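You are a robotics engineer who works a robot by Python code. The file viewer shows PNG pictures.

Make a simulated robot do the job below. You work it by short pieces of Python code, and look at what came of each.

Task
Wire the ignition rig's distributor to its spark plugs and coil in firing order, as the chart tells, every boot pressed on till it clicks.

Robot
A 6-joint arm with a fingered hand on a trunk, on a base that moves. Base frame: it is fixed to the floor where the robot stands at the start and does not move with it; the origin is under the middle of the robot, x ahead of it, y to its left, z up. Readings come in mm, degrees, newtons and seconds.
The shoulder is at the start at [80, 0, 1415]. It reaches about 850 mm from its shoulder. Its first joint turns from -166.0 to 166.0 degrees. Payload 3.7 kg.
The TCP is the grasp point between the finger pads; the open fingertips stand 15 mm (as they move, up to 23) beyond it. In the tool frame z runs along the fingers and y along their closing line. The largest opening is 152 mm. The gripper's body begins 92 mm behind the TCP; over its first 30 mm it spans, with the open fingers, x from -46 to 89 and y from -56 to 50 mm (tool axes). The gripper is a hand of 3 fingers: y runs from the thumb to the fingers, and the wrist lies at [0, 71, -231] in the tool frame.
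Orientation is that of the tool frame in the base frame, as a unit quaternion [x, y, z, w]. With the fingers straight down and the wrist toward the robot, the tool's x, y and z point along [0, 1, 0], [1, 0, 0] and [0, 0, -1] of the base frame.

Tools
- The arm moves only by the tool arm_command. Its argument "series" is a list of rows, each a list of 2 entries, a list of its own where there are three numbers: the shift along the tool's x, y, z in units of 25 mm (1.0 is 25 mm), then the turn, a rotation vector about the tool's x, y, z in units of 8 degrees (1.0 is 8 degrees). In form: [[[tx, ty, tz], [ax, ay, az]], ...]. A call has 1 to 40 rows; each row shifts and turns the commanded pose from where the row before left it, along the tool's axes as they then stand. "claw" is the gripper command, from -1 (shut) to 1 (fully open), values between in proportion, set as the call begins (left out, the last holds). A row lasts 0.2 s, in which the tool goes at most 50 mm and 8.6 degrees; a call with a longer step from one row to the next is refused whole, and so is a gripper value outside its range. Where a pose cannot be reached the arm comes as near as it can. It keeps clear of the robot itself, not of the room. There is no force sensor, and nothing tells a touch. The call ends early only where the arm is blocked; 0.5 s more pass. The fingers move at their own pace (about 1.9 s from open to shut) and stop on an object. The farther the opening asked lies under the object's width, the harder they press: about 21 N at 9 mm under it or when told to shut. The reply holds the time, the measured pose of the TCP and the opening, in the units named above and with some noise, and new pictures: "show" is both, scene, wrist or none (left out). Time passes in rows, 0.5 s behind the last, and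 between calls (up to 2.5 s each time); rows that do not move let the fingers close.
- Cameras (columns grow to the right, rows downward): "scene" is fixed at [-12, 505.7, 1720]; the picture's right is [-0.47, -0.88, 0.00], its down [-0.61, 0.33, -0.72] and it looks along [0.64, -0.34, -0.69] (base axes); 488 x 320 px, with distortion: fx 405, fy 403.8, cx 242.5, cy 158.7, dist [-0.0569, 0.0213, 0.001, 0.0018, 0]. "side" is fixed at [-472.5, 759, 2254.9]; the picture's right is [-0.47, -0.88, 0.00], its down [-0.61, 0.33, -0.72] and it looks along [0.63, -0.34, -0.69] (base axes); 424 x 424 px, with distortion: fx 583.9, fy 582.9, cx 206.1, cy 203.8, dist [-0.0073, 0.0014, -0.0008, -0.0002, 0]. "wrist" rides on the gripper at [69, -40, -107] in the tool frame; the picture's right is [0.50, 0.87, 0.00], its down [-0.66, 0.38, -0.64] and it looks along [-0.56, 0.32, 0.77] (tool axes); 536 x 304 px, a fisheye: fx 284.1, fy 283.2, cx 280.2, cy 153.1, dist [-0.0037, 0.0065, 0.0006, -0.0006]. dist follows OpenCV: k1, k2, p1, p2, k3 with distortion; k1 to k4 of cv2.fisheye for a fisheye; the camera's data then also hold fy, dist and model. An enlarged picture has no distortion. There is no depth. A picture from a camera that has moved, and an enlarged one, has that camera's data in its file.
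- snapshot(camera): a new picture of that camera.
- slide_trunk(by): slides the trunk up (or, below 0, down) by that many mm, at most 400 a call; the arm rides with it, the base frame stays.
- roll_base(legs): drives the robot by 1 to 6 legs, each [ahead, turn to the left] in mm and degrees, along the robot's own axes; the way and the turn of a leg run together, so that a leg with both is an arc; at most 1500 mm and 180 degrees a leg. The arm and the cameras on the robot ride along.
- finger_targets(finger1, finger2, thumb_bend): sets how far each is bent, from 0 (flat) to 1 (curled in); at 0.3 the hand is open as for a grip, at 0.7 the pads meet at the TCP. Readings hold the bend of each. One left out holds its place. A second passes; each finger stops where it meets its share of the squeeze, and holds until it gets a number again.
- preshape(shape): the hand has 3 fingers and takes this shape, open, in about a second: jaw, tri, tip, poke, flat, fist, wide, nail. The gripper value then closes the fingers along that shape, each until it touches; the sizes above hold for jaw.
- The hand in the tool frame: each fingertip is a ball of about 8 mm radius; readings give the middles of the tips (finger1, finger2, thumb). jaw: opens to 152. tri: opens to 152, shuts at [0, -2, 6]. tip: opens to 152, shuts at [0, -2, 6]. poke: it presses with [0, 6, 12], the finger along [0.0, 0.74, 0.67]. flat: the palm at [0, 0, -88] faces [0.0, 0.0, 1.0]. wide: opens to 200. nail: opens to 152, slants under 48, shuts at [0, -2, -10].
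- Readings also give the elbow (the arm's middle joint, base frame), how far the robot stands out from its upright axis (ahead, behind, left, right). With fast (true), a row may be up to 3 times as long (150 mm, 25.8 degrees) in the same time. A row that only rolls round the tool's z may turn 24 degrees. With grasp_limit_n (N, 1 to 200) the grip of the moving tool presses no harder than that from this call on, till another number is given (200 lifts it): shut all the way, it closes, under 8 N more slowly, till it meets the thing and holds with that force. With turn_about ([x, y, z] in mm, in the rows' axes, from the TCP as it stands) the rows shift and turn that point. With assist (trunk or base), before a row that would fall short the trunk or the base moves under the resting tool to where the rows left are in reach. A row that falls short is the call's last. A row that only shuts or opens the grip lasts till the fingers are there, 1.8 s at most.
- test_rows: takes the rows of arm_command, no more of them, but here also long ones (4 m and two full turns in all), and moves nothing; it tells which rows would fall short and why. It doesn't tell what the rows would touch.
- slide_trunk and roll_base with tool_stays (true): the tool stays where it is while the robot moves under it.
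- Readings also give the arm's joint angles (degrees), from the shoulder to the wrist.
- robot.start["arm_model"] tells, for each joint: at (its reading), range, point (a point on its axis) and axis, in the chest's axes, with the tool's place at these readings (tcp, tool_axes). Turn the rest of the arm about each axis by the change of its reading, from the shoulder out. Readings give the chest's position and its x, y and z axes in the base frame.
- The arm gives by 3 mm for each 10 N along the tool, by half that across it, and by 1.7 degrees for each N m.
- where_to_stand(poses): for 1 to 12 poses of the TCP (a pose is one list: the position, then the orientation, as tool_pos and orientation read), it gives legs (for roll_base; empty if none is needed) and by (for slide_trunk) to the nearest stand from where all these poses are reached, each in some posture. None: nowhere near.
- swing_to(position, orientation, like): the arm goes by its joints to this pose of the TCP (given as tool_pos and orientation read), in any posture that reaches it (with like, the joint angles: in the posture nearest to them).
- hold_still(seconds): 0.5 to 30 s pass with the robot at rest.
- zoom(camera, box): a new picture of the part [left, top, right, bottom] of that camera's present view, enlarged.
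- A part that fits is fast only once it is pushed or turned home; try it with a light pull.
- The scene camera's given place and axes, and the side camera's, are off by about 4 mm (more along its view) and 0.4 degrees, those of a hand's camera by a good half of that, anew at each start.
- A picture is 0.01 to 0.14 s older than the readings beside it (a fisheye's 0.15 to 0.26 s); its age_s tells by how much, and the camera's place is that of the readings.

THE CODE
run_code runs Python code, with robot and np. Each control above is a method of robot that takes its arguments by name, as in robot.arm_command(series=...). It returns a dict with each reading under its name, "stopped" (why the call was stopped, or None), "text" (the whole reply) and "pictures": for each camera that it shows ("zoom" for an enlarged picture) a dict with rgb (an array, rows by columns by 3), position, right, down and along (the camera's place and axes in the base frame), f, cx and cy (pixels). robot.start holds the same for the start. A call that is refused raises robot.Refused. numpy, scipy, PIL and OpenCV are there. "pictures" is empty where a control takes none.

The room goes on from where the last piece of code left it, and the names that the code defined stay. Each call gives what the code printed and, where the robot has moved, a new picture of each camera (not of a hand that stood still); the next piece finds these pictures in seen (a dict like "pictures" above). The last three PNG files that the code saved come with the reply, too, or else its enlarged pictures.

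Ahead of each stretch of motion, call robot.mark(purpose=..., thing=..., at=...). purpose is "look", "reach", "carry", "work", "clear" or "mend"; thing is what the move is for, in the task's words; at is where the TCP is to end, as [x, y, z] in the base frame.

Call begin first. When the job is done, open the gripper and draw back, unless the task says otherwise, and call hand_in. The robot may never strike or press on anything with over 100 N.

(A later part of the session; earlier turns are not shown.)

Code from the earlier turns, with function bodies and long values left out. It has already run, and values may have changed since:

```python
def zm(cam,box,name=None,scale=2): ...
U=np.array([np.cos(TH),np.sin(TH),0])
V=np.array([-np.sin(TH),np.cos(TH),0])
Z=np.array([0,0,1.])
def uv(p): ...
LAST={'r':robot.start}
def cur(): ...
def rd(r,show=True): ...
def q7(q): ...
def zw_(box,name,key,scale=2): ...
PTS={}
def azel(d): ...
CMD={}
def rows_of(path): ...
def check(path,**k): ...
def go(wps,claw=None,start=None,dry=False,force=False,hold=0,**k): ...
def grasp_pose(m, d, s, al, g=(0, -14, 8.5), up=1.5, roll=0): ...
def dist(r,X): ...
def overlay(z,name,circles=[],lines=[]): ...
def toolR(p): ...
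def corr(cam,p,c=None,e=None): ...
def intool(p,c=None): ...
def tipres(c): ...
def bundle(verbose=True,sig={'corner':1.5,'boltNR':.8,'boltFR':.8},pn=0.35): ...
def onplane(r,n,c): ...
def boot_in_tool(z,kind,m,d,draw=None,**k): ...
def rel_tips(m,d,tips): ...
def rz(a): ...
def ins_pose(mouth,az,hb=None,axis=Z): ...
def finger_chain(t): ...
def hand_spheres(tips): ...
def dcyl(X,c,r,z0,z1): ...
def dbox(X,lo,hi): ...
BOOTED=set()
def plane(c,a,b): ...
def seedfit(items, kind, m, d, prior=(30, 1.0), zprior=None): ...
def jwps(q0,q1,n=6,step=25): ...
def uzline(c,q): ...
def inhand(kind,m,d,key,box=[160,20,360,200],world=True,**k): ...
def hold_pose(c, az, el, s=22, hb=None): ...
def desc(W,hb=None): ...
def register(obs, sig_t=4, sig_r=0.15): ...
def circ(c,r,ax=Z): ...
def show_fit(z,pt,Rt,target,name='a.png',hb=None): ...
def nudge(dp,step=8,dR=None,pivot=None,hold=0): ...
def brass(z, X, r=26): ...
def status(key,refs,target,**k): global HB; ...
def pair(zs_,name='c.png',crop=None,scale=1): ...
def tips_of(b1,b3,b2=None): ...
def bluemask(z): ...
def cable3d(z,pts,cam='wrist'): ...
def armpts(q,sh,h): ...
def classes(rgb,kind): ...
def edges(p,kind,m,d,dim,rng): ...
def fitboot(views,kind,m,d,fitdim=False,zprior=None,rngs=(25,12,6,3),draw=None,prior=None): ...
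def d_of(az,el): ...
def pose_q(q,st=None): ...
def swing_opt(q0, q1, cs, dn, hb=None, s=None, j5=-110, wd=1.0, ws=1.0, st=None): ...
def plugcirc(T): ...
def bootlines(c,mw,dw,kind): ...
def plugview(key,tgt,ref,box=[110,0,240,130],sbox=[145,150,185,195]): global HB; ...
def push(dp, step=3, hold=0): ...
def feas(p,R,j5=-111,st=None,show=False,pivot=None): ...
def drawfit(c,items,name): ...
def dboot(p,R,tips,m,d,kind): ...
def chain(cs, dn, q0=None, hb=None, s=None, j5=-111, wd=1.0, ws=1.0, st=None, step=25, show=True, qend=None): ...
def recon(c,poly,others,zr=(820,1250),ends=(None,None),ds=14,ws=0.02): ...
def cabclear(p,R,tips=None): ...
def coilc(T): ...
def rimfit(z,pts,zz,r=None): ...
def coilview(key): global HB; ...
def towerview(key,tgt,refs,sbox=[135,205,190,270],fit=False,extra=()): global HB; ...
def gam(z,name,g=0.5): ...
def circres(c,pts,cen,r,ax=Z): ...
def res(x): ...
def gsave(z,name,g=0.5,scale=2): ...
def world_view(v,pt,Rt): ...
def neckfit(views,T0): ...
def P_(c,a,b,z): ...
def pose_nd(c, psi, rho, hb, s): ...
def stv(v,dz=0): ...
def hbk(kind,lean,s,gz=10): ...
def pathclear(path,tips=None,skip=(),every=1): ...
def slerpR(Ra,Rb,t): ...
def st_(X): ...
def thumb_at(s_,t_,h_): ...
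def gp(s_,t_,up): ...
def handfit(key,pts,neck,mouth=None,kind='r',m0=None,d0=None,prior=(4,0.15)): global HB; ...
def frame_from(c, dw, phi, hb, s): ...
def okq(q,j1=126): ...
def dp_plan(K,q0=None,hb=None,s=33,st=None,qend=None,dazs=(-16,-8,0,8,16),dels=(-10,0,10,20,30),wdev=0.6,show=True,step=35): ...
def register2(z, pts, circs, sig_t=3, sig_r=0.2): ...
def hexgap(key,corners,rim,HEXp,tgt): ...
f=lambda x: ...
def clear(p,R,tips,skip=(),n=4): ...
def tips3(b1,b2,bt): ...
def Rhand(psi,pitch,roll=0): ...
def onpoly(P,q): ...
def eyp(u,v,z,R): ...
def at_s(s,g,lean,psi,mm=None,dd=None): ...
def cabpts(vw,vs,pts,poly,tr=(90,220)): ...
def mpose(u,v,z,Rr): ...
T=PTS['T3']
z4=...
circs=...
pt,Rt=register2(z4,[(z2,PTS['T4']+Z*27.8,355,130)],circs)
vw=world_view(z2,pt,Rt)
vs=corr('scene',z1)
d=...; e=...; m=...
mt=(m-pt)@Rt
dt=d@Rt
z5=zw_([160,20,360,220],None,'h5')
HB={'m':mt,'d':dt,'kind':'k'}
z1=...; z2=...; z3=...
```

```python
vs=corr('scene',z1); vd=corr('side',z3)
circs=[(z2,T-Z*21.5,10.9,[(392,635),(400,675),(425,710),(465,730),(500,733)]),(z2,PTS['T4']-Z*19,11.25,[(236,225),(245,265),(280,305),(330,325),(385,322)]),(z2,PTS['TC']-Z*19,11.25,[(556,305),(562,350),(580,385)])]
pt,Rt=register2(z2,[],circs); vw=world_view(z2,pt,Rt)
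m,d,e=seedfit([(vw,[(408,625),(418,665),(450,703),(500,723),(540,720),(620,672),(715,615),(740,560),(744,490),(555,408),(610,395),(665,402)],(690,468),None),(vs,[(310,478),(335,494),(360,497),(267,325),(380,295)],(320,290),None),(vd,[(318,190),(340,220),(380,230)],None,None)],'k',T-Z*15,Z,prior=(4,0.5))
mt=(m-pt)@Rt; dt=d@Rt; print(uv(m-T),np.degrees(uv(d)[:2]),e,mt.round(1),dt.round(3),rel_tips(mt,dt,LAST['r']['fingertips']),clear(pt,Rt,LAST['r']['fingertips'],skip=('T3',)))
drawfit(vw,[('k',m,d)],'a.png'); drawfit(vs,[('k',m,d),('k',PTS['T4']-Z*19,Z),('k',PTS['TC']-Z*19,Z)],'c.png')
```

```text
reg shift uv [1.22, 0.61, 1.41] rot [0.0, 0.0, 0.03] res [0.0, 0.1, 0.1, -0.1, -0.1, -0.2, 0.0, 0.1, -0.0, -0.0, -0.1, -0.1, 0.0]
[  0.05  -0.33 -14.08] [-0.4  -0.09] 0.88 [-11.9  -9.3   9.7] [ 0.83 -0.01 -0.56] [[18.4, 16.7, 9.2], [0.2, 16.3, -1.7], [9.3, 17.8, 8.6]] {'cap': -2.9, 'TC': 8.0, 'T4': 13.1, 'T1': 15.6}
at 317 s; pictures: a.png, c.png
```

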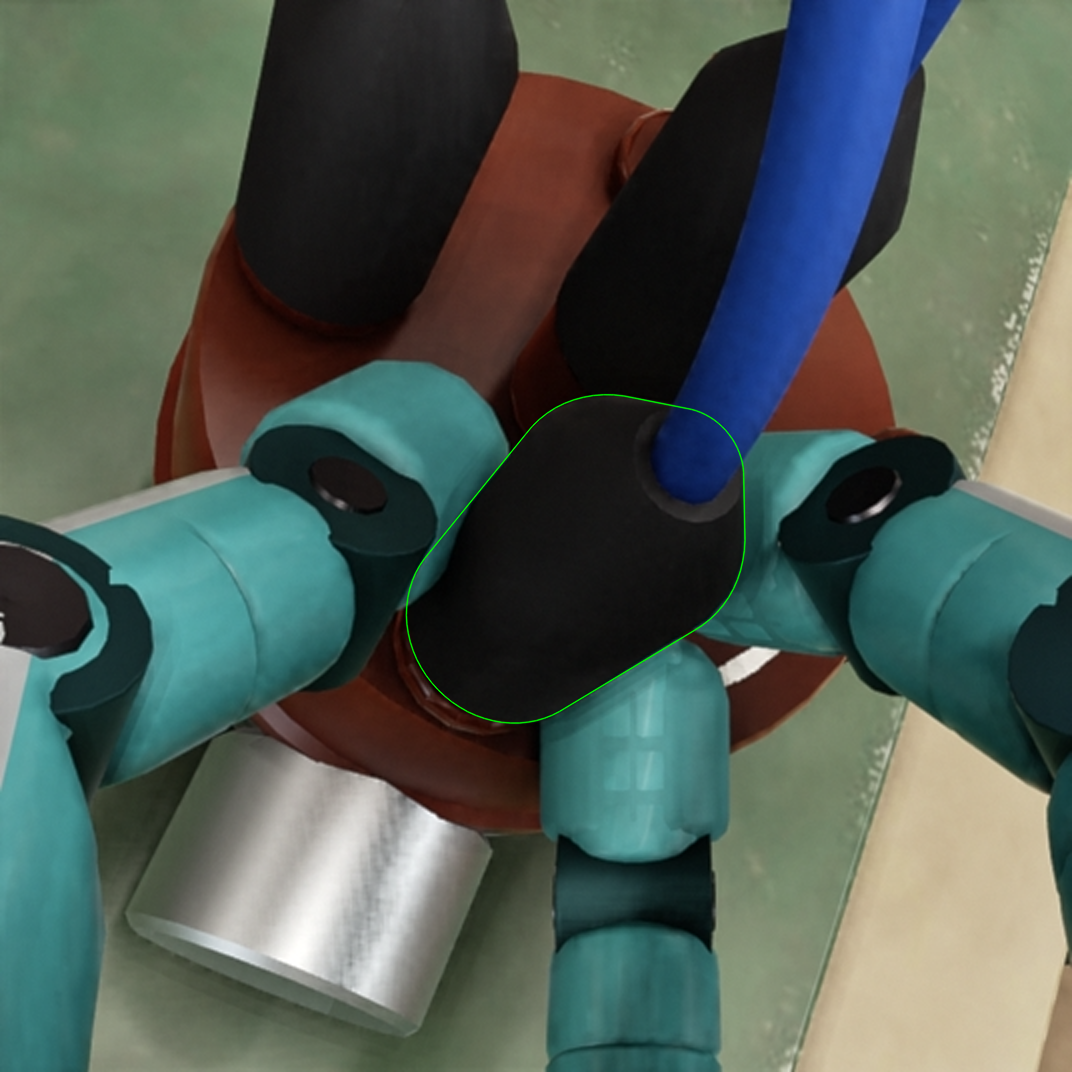

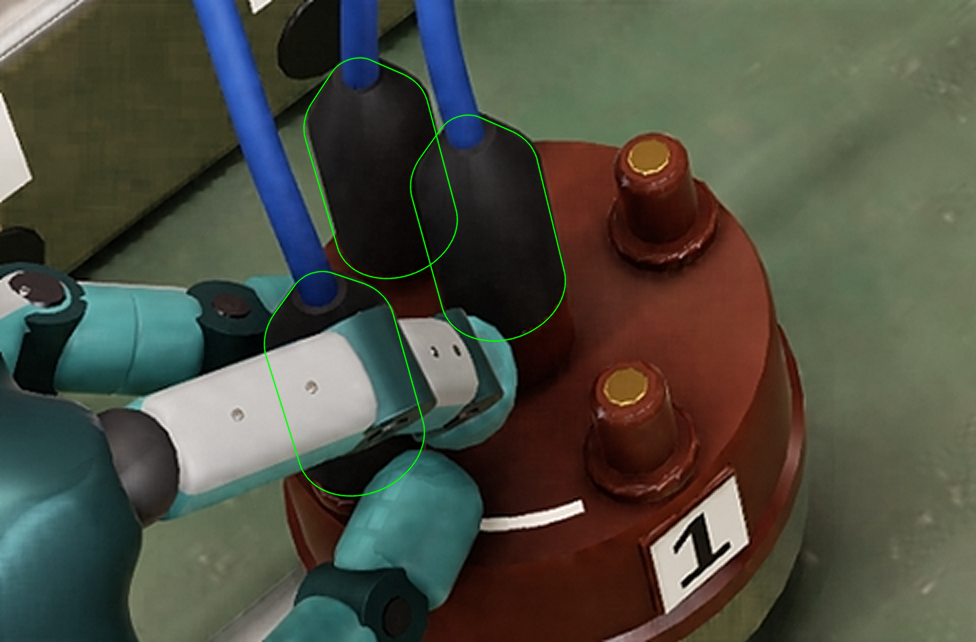

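```python
p,R=cur(); offs=pt-p; print(uv(offs))
hb=hbk('k',33,27,9.5); hb['m'][1]=-12.0
pg,Rg=ins_pose(T-Z*14,-86,hb); pg=pg-U*0.5-V*0.3
print(uv(pg),uv(CMD['p']),clear(pg,Rg,tips3(0.688,0.688,0.57),skip=('T3',)),rel_tips(hb['m'],hb['d'],tips3(0.688,0.688,0.57)))
robot.mark(purpose='mend',thing="lead 3's black boot, a higher grip",at=pg.round().tolist())
if push(Z*4.5,step=5):
    r=rd(robot.finger_targets(thumb_bend=0.57))
    yv=Rg[:,1]
    w=[(CMD['p']+yv*4.5+Z*3,CMD['R'],5),(pg+yv*3.5,Rg,7),(pg,Rg,4)]
    if go(w,start=(CMD['p'],CMD['R']),smooth=False):
        z2=zw_([160,20,360,220],None,'h1'); gam(z2,'a.png',0.6)
```

```text
[1.22 0.61 1.41]
[650.34 261.24 951.57] [653.67 256.22 929.3 ] {'TC': 16.0, 'cap': 17.6, 'T4': 21.7, 'T1': 27.2} [[37.2, 17.9, 2.5], [20.6, 19.6, -8.3], [28.9, 21.7, -2.9]]
rows 1 nan 0 min [  53.    3.   79.  -66.  -78. -154.] max [  53.    4.   80.  -65.  -77. -153.] end [  53.    3.   80.  -65.  -78. -154.] maxstep 1.0
t 317.6 stop None pos [530.9, 458.6, 935.7] uv [653.98 253.94 935.7 ] q [53.1, 2.5, 0.0, 81.7, -65.7, -77.9, -154.5] bend [0.69, 0.65, 0.66] tips [[8.4, 3.9, 7.0], [-13.3, 8.4, 8.7], [0.5, -24.9, 11.7]] w 14.9 chest [257.3, 268.9, 1466.4] base [256.8, 271.7, 111.6]
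   err uv [0.31, -2.28, 1.9] rot(tool) [0.26, 0.01, 0.28]
t 318.9 stop None pos [528.0, 460.5, 933.6] uv [651.88 256.7  933.6 ] q [53.0, 2.4, 0.0, 81.6, -65.5, -78.1, -154.5] bend [0.69, 0.66, 0.56] tips [[8.5, 5.0, 5.4], [-12.0, 7.1, 8.8], [1.2, -43.9, 9.3]] w 35.1 chest [256.3, 267.8, 1465.3] base [256.8, 271.7, 111.7]
rows 5 nan 0 min [  51.    2.   81.  -66.  -81. -158.] max [  53.    3.   84.  -65.  -78. -154.] end [  51.    3.   84.  -66.  -81. -158.] maxstep 1.0
t 320.4 stop None pos [523.7, 462.1, 951.4] uv [648.37 259.65 951.4 ] q [51.5, 2.4, 0.0, 84.4, -65.6, -80.8, -158.1] bend [0.69, 0.68, 0.56] tips [[8.5, 5.0, 5.4], [-9.4, 6.5, 7.2], [0.7, -35.6, 5.6]] w 25.8 chest [256.2, 267.8, 1465.3] base [256.8, 271.6, 111.7]
   err uv [-1.98, -1.59, -0.17] rot(tool) [0.14, 0.05, -0.1]
at 320 s; pictures: scene, wrist, side, a.png
```

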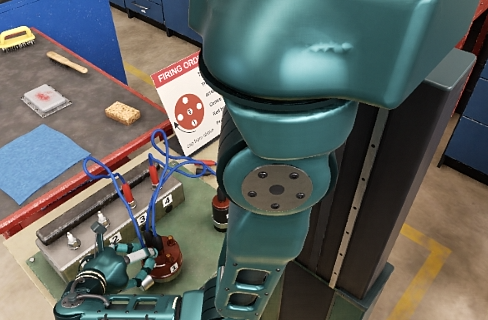

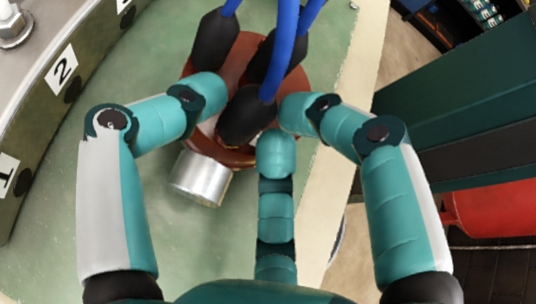

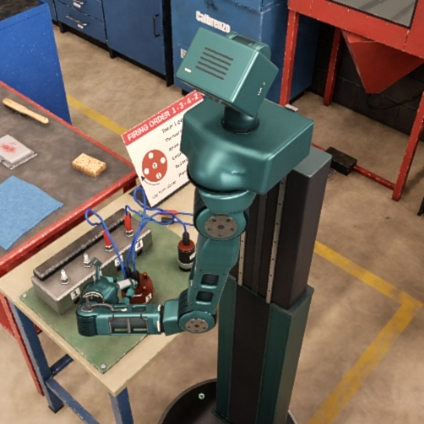

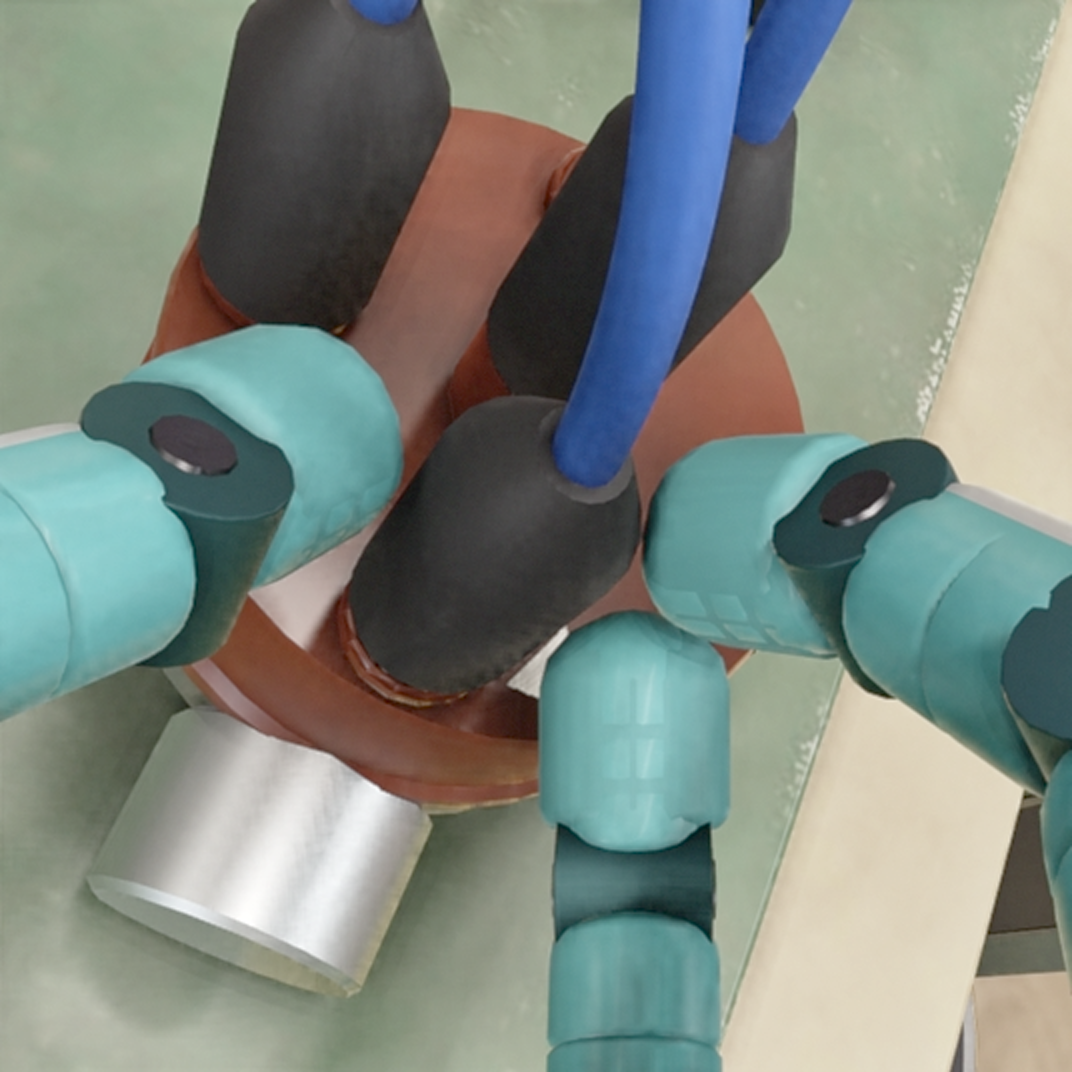

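```python
circs=[(z2,T-Z*21.5,10.9,[(336,625),(345,660),(372,690),(410,706),(445,704)]),(z2,PTS['T4']-Z*19,11.25,[(198,235),(207,275),(240,312),(335,330),(365,310)]),(z2,PTS['TC']-Z*19,11.25,[(488,325),(493,362),(510,392)])]
pt,Rt=register2(z2,[(z2,PTS['TC']+Z*27.8,762,122)],circs); vw=world_view(z2,pt,Rt)
m,d,e=seedfit([(vw,[(350,605),(360,645),(392,678),(440,693),(480,685),(560,630),(625,572),(641,525),(632,462),(465,410),(515,396),(560,402),(400,490)],(592,458),None)],'k',T-Z*14,Z,prior=(2,0.1))
mt=(m-pt)@Rt; dt=d@Rt; print(uv(m-T),np.degrees(uv(d)[:2]),e,mt.round(1),dt.round(3),rel_tips(mt,dt,LAST['r']['fingertips']),'axis at x=0',(mt-dt*mt[0]/dt[0]).round(1),-mt[0]/dt[0])
```

```text
reg shift uv [0.89, 0.81, 0.54] rot [0.02, 0.27, 0.16] res [0.3, -0.1, 0.1, 0.1, 0.2, 0.1, -0.0, -0.2, -0.0, -0.1, -0.2, -0.2, -0.2, -0.1, -0.0, -0.0]
[  0.53  -0.51 -14.24] [-0.26  0.03] 0.89 [-23.3 -14.3  24.2] [ 0.84  0.01 -0.55] [[37.1, 19.0, 1.6], [21.1, 21.6, -6.7], [30.1, 21.8, -2.5]] axis at x=0 [  0. -14.   9.] 27.81072571612595
at 320 s; pictures: none, as the robot has not moved
```

```python
robot.mark(purpose='work',thing="press lead 3's black boot onto the left tower",at=(CMD['p']-Z*14).round().tolist())
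if push(-CMD['R'][:,1]*3.0-Z*1.0,step=4):
    r=rd(robot.finger_targets(thumb_bend=0.76))
    z2=zw_([160,20,360,220],None,'h1'); gam(z2,'b.png',0.6)
    if push(-Z*13,step=3):
        z2=zw_([160,20,360,220],None,'h1'); gam(z2,'a.png',0.6)
        z1=zm('scene',[135,225,180,275],None); gam(z1,'c.png',0.7)
```

```text
rows 1 nan 0 min [  51.    3.   83.  -66.  -81. -158.] max [  52.    3.   84.  -66.  -80. -158.] end [  52.    3.   83.  -66.  -80. -158.] maxstep 1.0
t 321.0 stop None pos [526.6, 464.1, 950.8] uv [651.77 260.56 950.8 ] q [51.7, 2.9, 0.0, 83.8, -65.6, -80.5, -158.0] bend [0.68, 0.68, 0.57] tips [[10.1, 6.1, 6.9], [-9.4, 6.5, 7.2], [0.2, -34.7, 7.1]] w 26.4 chest [256.1, 267.7, 1465.3] base [256.8, 271.7, 111.7]
   err uv [-1.57, -0.89, 0.23] rot(tool) [0.19, 0.14, -0.07]
t 322.0 stop None pos [528.0, 466.4, 951.7] uv [653.86 262.26 951.7 ] q [51.7, 3.2, 0.0, 83.4, -66.0, -80.5, -157.6] bend [0.67, 0.68, 0.65] tips [[10.8, 5.3, 8.0], [-9.4, 6.5, 7.2], [0.2, -26.1, 10.5]] w 19.2 chest [255.2, 270.0, 1466.7] base [256.8, 271.7, 111.7]
rows 5 nan 0 min [  52.    3.   79.  -66.  -80. -158.] max [  52.    4.   83.  -66.  -79. -155.] end [  52.    4.   79.  -66.  -79. -155.] maxstep 1.0
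t 323.5 stop None pos [527.4, 466.3, 943.6] uv [653.26 262.36 943.6 ] q [51.6, 3.8, 0.0, 80.3, -66.8, -79.7, -155.3] bend [0.67, 0.67, 0.65] tips [[11.5, 6.7, 6.8], [-11.1, 5.5, 6.6], [0.2, -26.1, 10.5]] w 20.5 chest [254.8, 270.3, 1465.3] base [256.8, 271.7, 111.7]
   err uv [-0.07, 0.91, 6.03] rot(tool) [0.46, 0.49, 0.69]
at 323 s; pictures: scene, wrist, side, b.png, a.png, c.png
```

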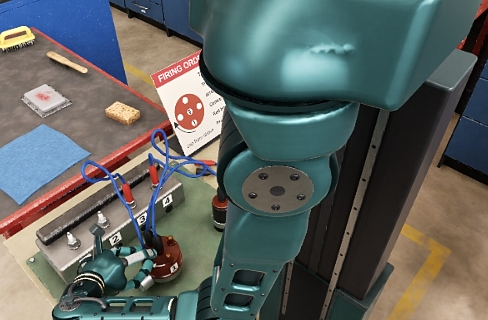

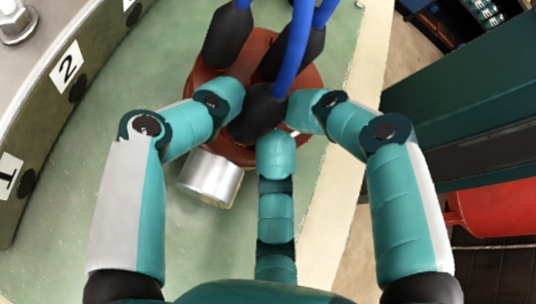

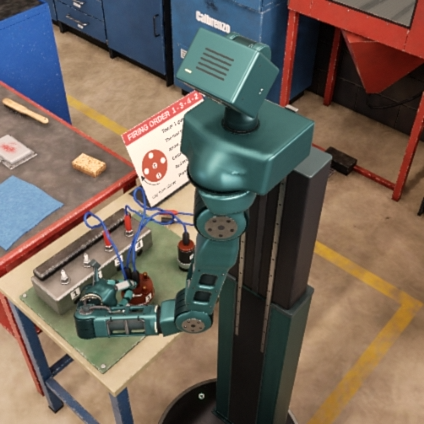

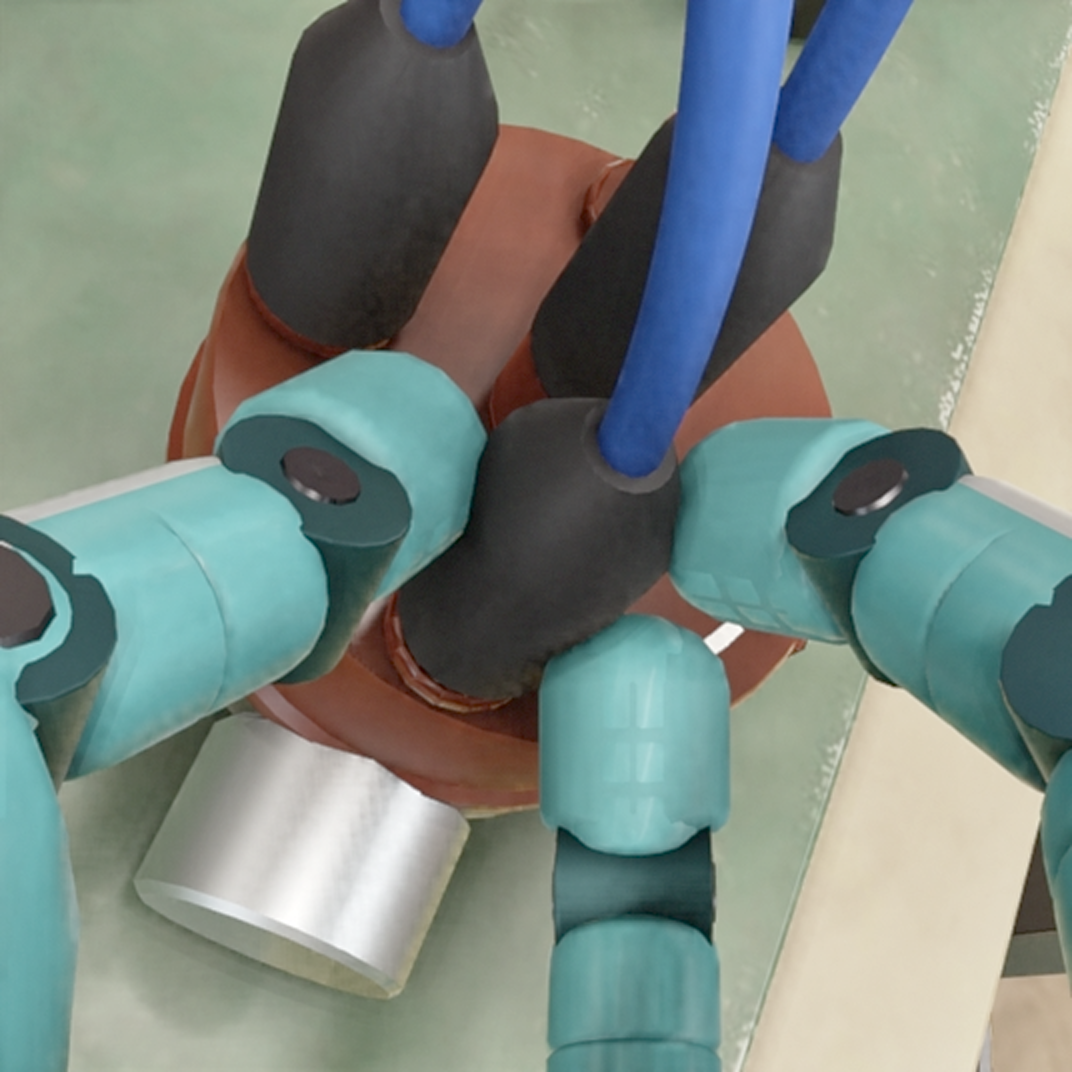

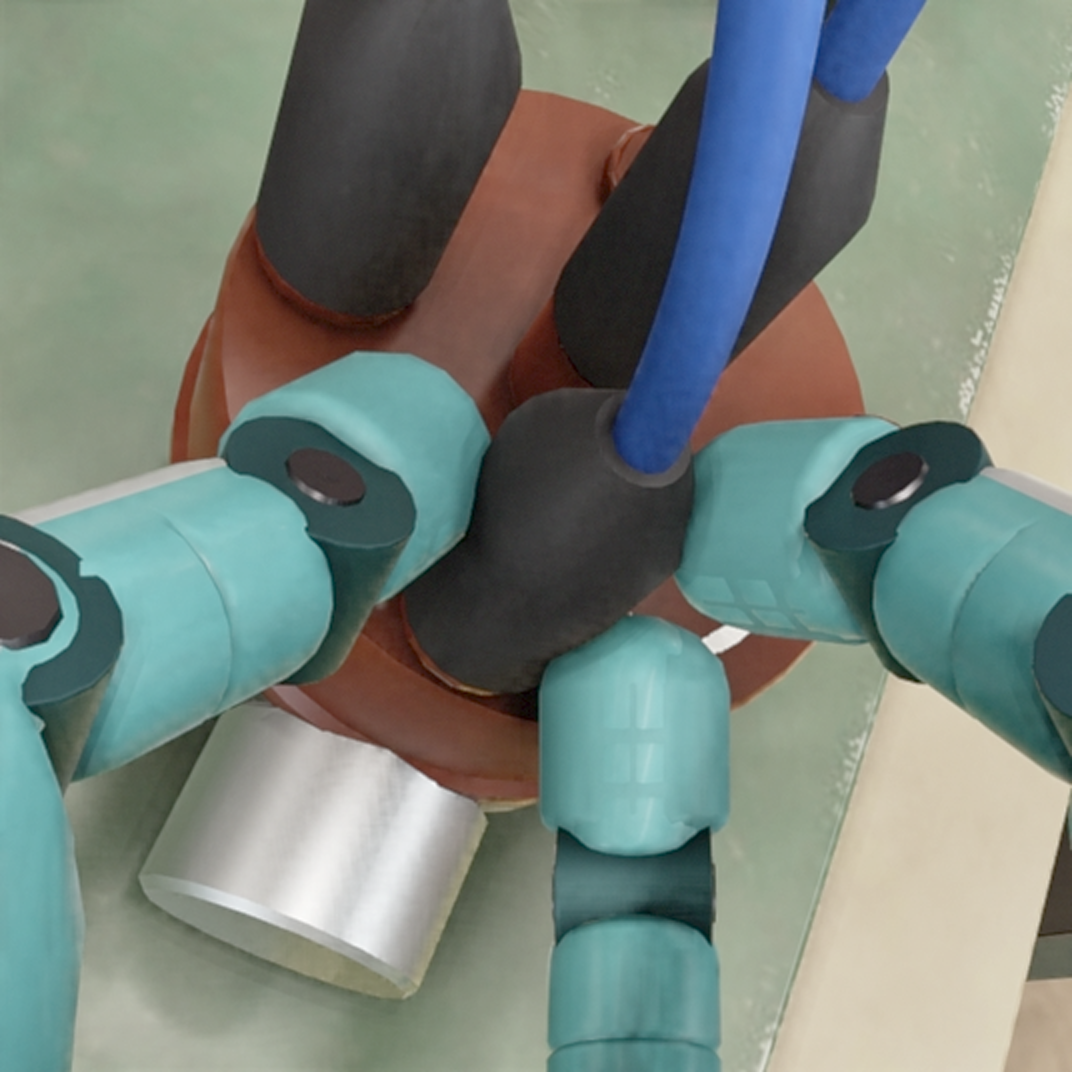

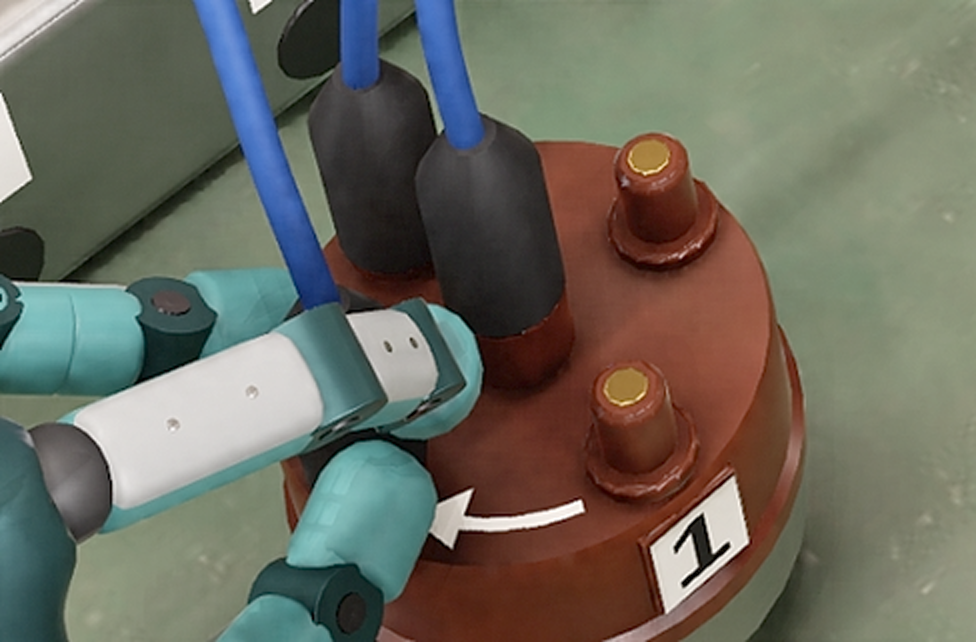

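```python
circs=[(z2,PTS['T4']-Z*19,11.25,[(255,222),(265,260),(300,297),(350,316),(400,310)]),(z2,PTS['TC']-Z*19,11.25,[(554,302),(560,345),(585,383)])]
pt,Rt=register2(z2,[(z2,PTS['TC']+Z*27.8,848,76)],circs); vw=world_view(z2,pt,Rt); vs=corr('scene',z1)
m,d,e=seedfit([(vw,[(405,605),(415,645),(447,678),(490,694),(530,690),(680,565),(694,500),(515,410),(560,389),(615,390)],(652,445),None),(vs,[(345,288),(378,302)],None,None)],'k',T-Z*17,Z,prior=(3,0.1))
print(uv(m-T),np.degrees(uv(d)[:2]),e)
drawfit(vw,[('k',T-Z*19,Z)],'a.png'); drawfit(vs,[('k',T-Z*19+U*0.3-V*0.5,Z)],'c.png')
```

```text
reg shift uv [0.92, 1.05, 0.9] rot [0.02, 0.13, 0.06] res [0.1, -0.1, 0.1, 0.0, 0.1, -0.0, -0.2, -0.2, -0.1, 0.0, 0.1]
[  0.    -0.2  -20.24] [ 0.8  -1.66] 1.01
at 323 s; pictures: a.png, c.png
```

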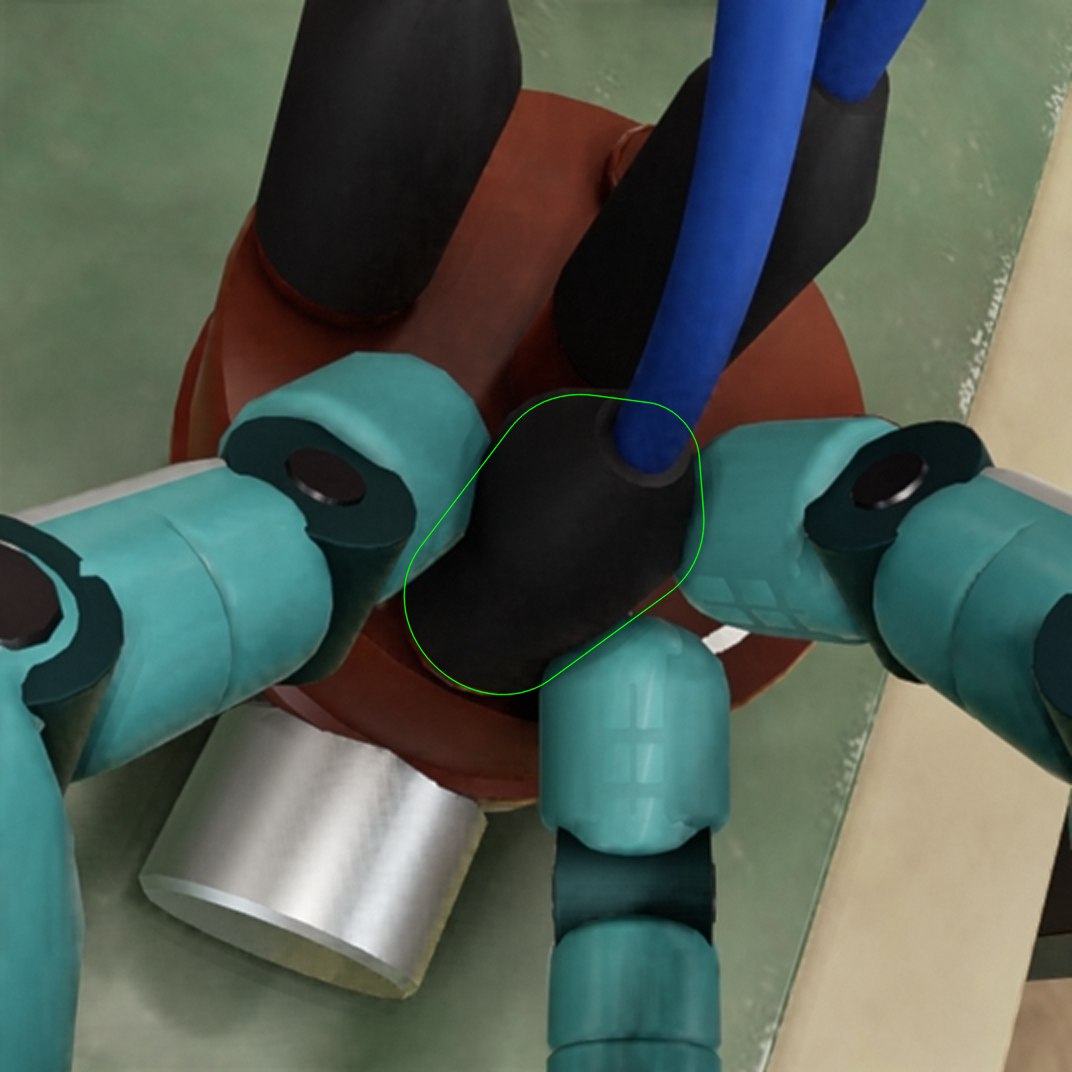

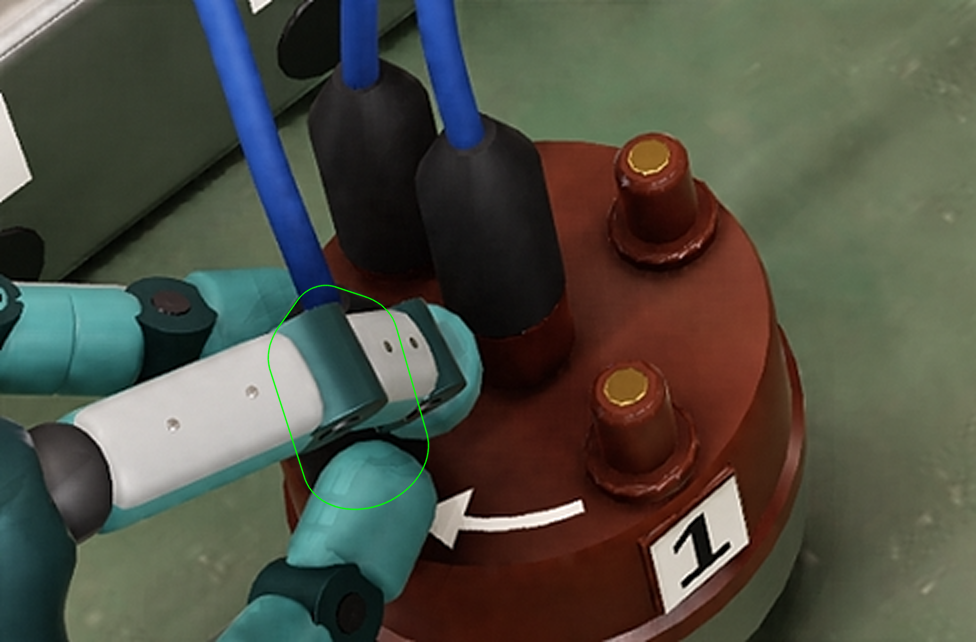

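```python
robot.mark(purpose='work',thing="light pull on lead 3's black boot",at=(CMD['p']+Z*11).round().tolist())
if push(Z*11,step=4):
    z2=zw_([160,20,360,220],None,'h1'); gam(z2,'a.png',0.6)
```

```text
rows 3 nan 0 min [  52.    3.   80.  -66.  -80. -158.] max [  52.    4.   83.  -66.  -79. -155.] end [  52.    3.   83.  -66.  -80. -158.] maxstep 1.0
t 324.6 stop None pos [527.6, 465.3, 945.1] uv [653.12 261.36 945.1 ] q [51.9, 3.2, 0.0, 82.6, -65.6, -79.9, -157.0] bend [0.67, 0.66, 0.66] tips [[11.5, 6.7, 6.8], [-12.1, 6.5, 8.2], [-0.3, -25.8, 10.4]] w 19.4 chest [257.8, 271.4, 1465.7] base [256.8, 271.7, 111.7]
   err uv [-0.22, -0.1, -3.47] rot(tool) [0.13, -0.33, 0.04]
at 325 s; pictures: scene, wrist, side, a.png
```

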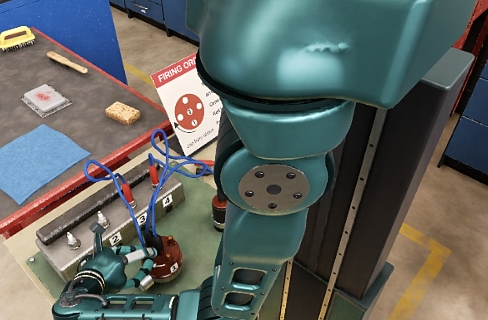

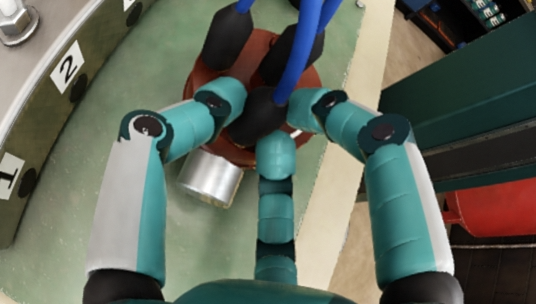

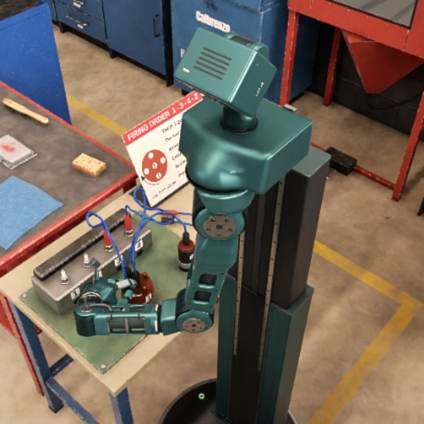

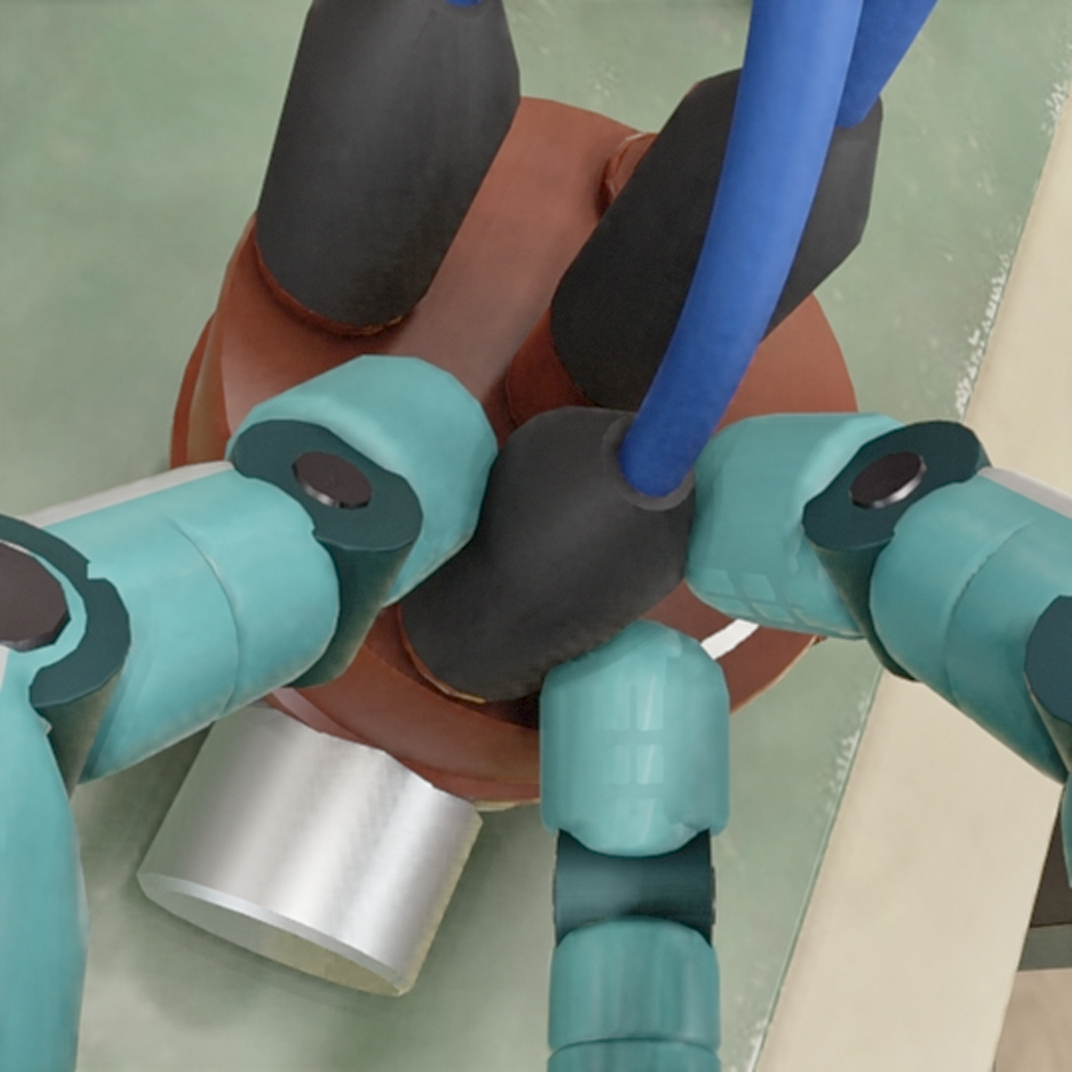

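```python
BOOTED.add('T3') if isinstance(BOOTED,set) else BOOTED.append('T3')
zs=zm('side',[40,170,200,330],'a.png'); zc=zm('scene',[60,110,230,280],'b.png')
zs2=zm('side',[130,130,290,290],'c.png')
```

```text
at 325 s; pictures: a.png, b.png, c.png
```

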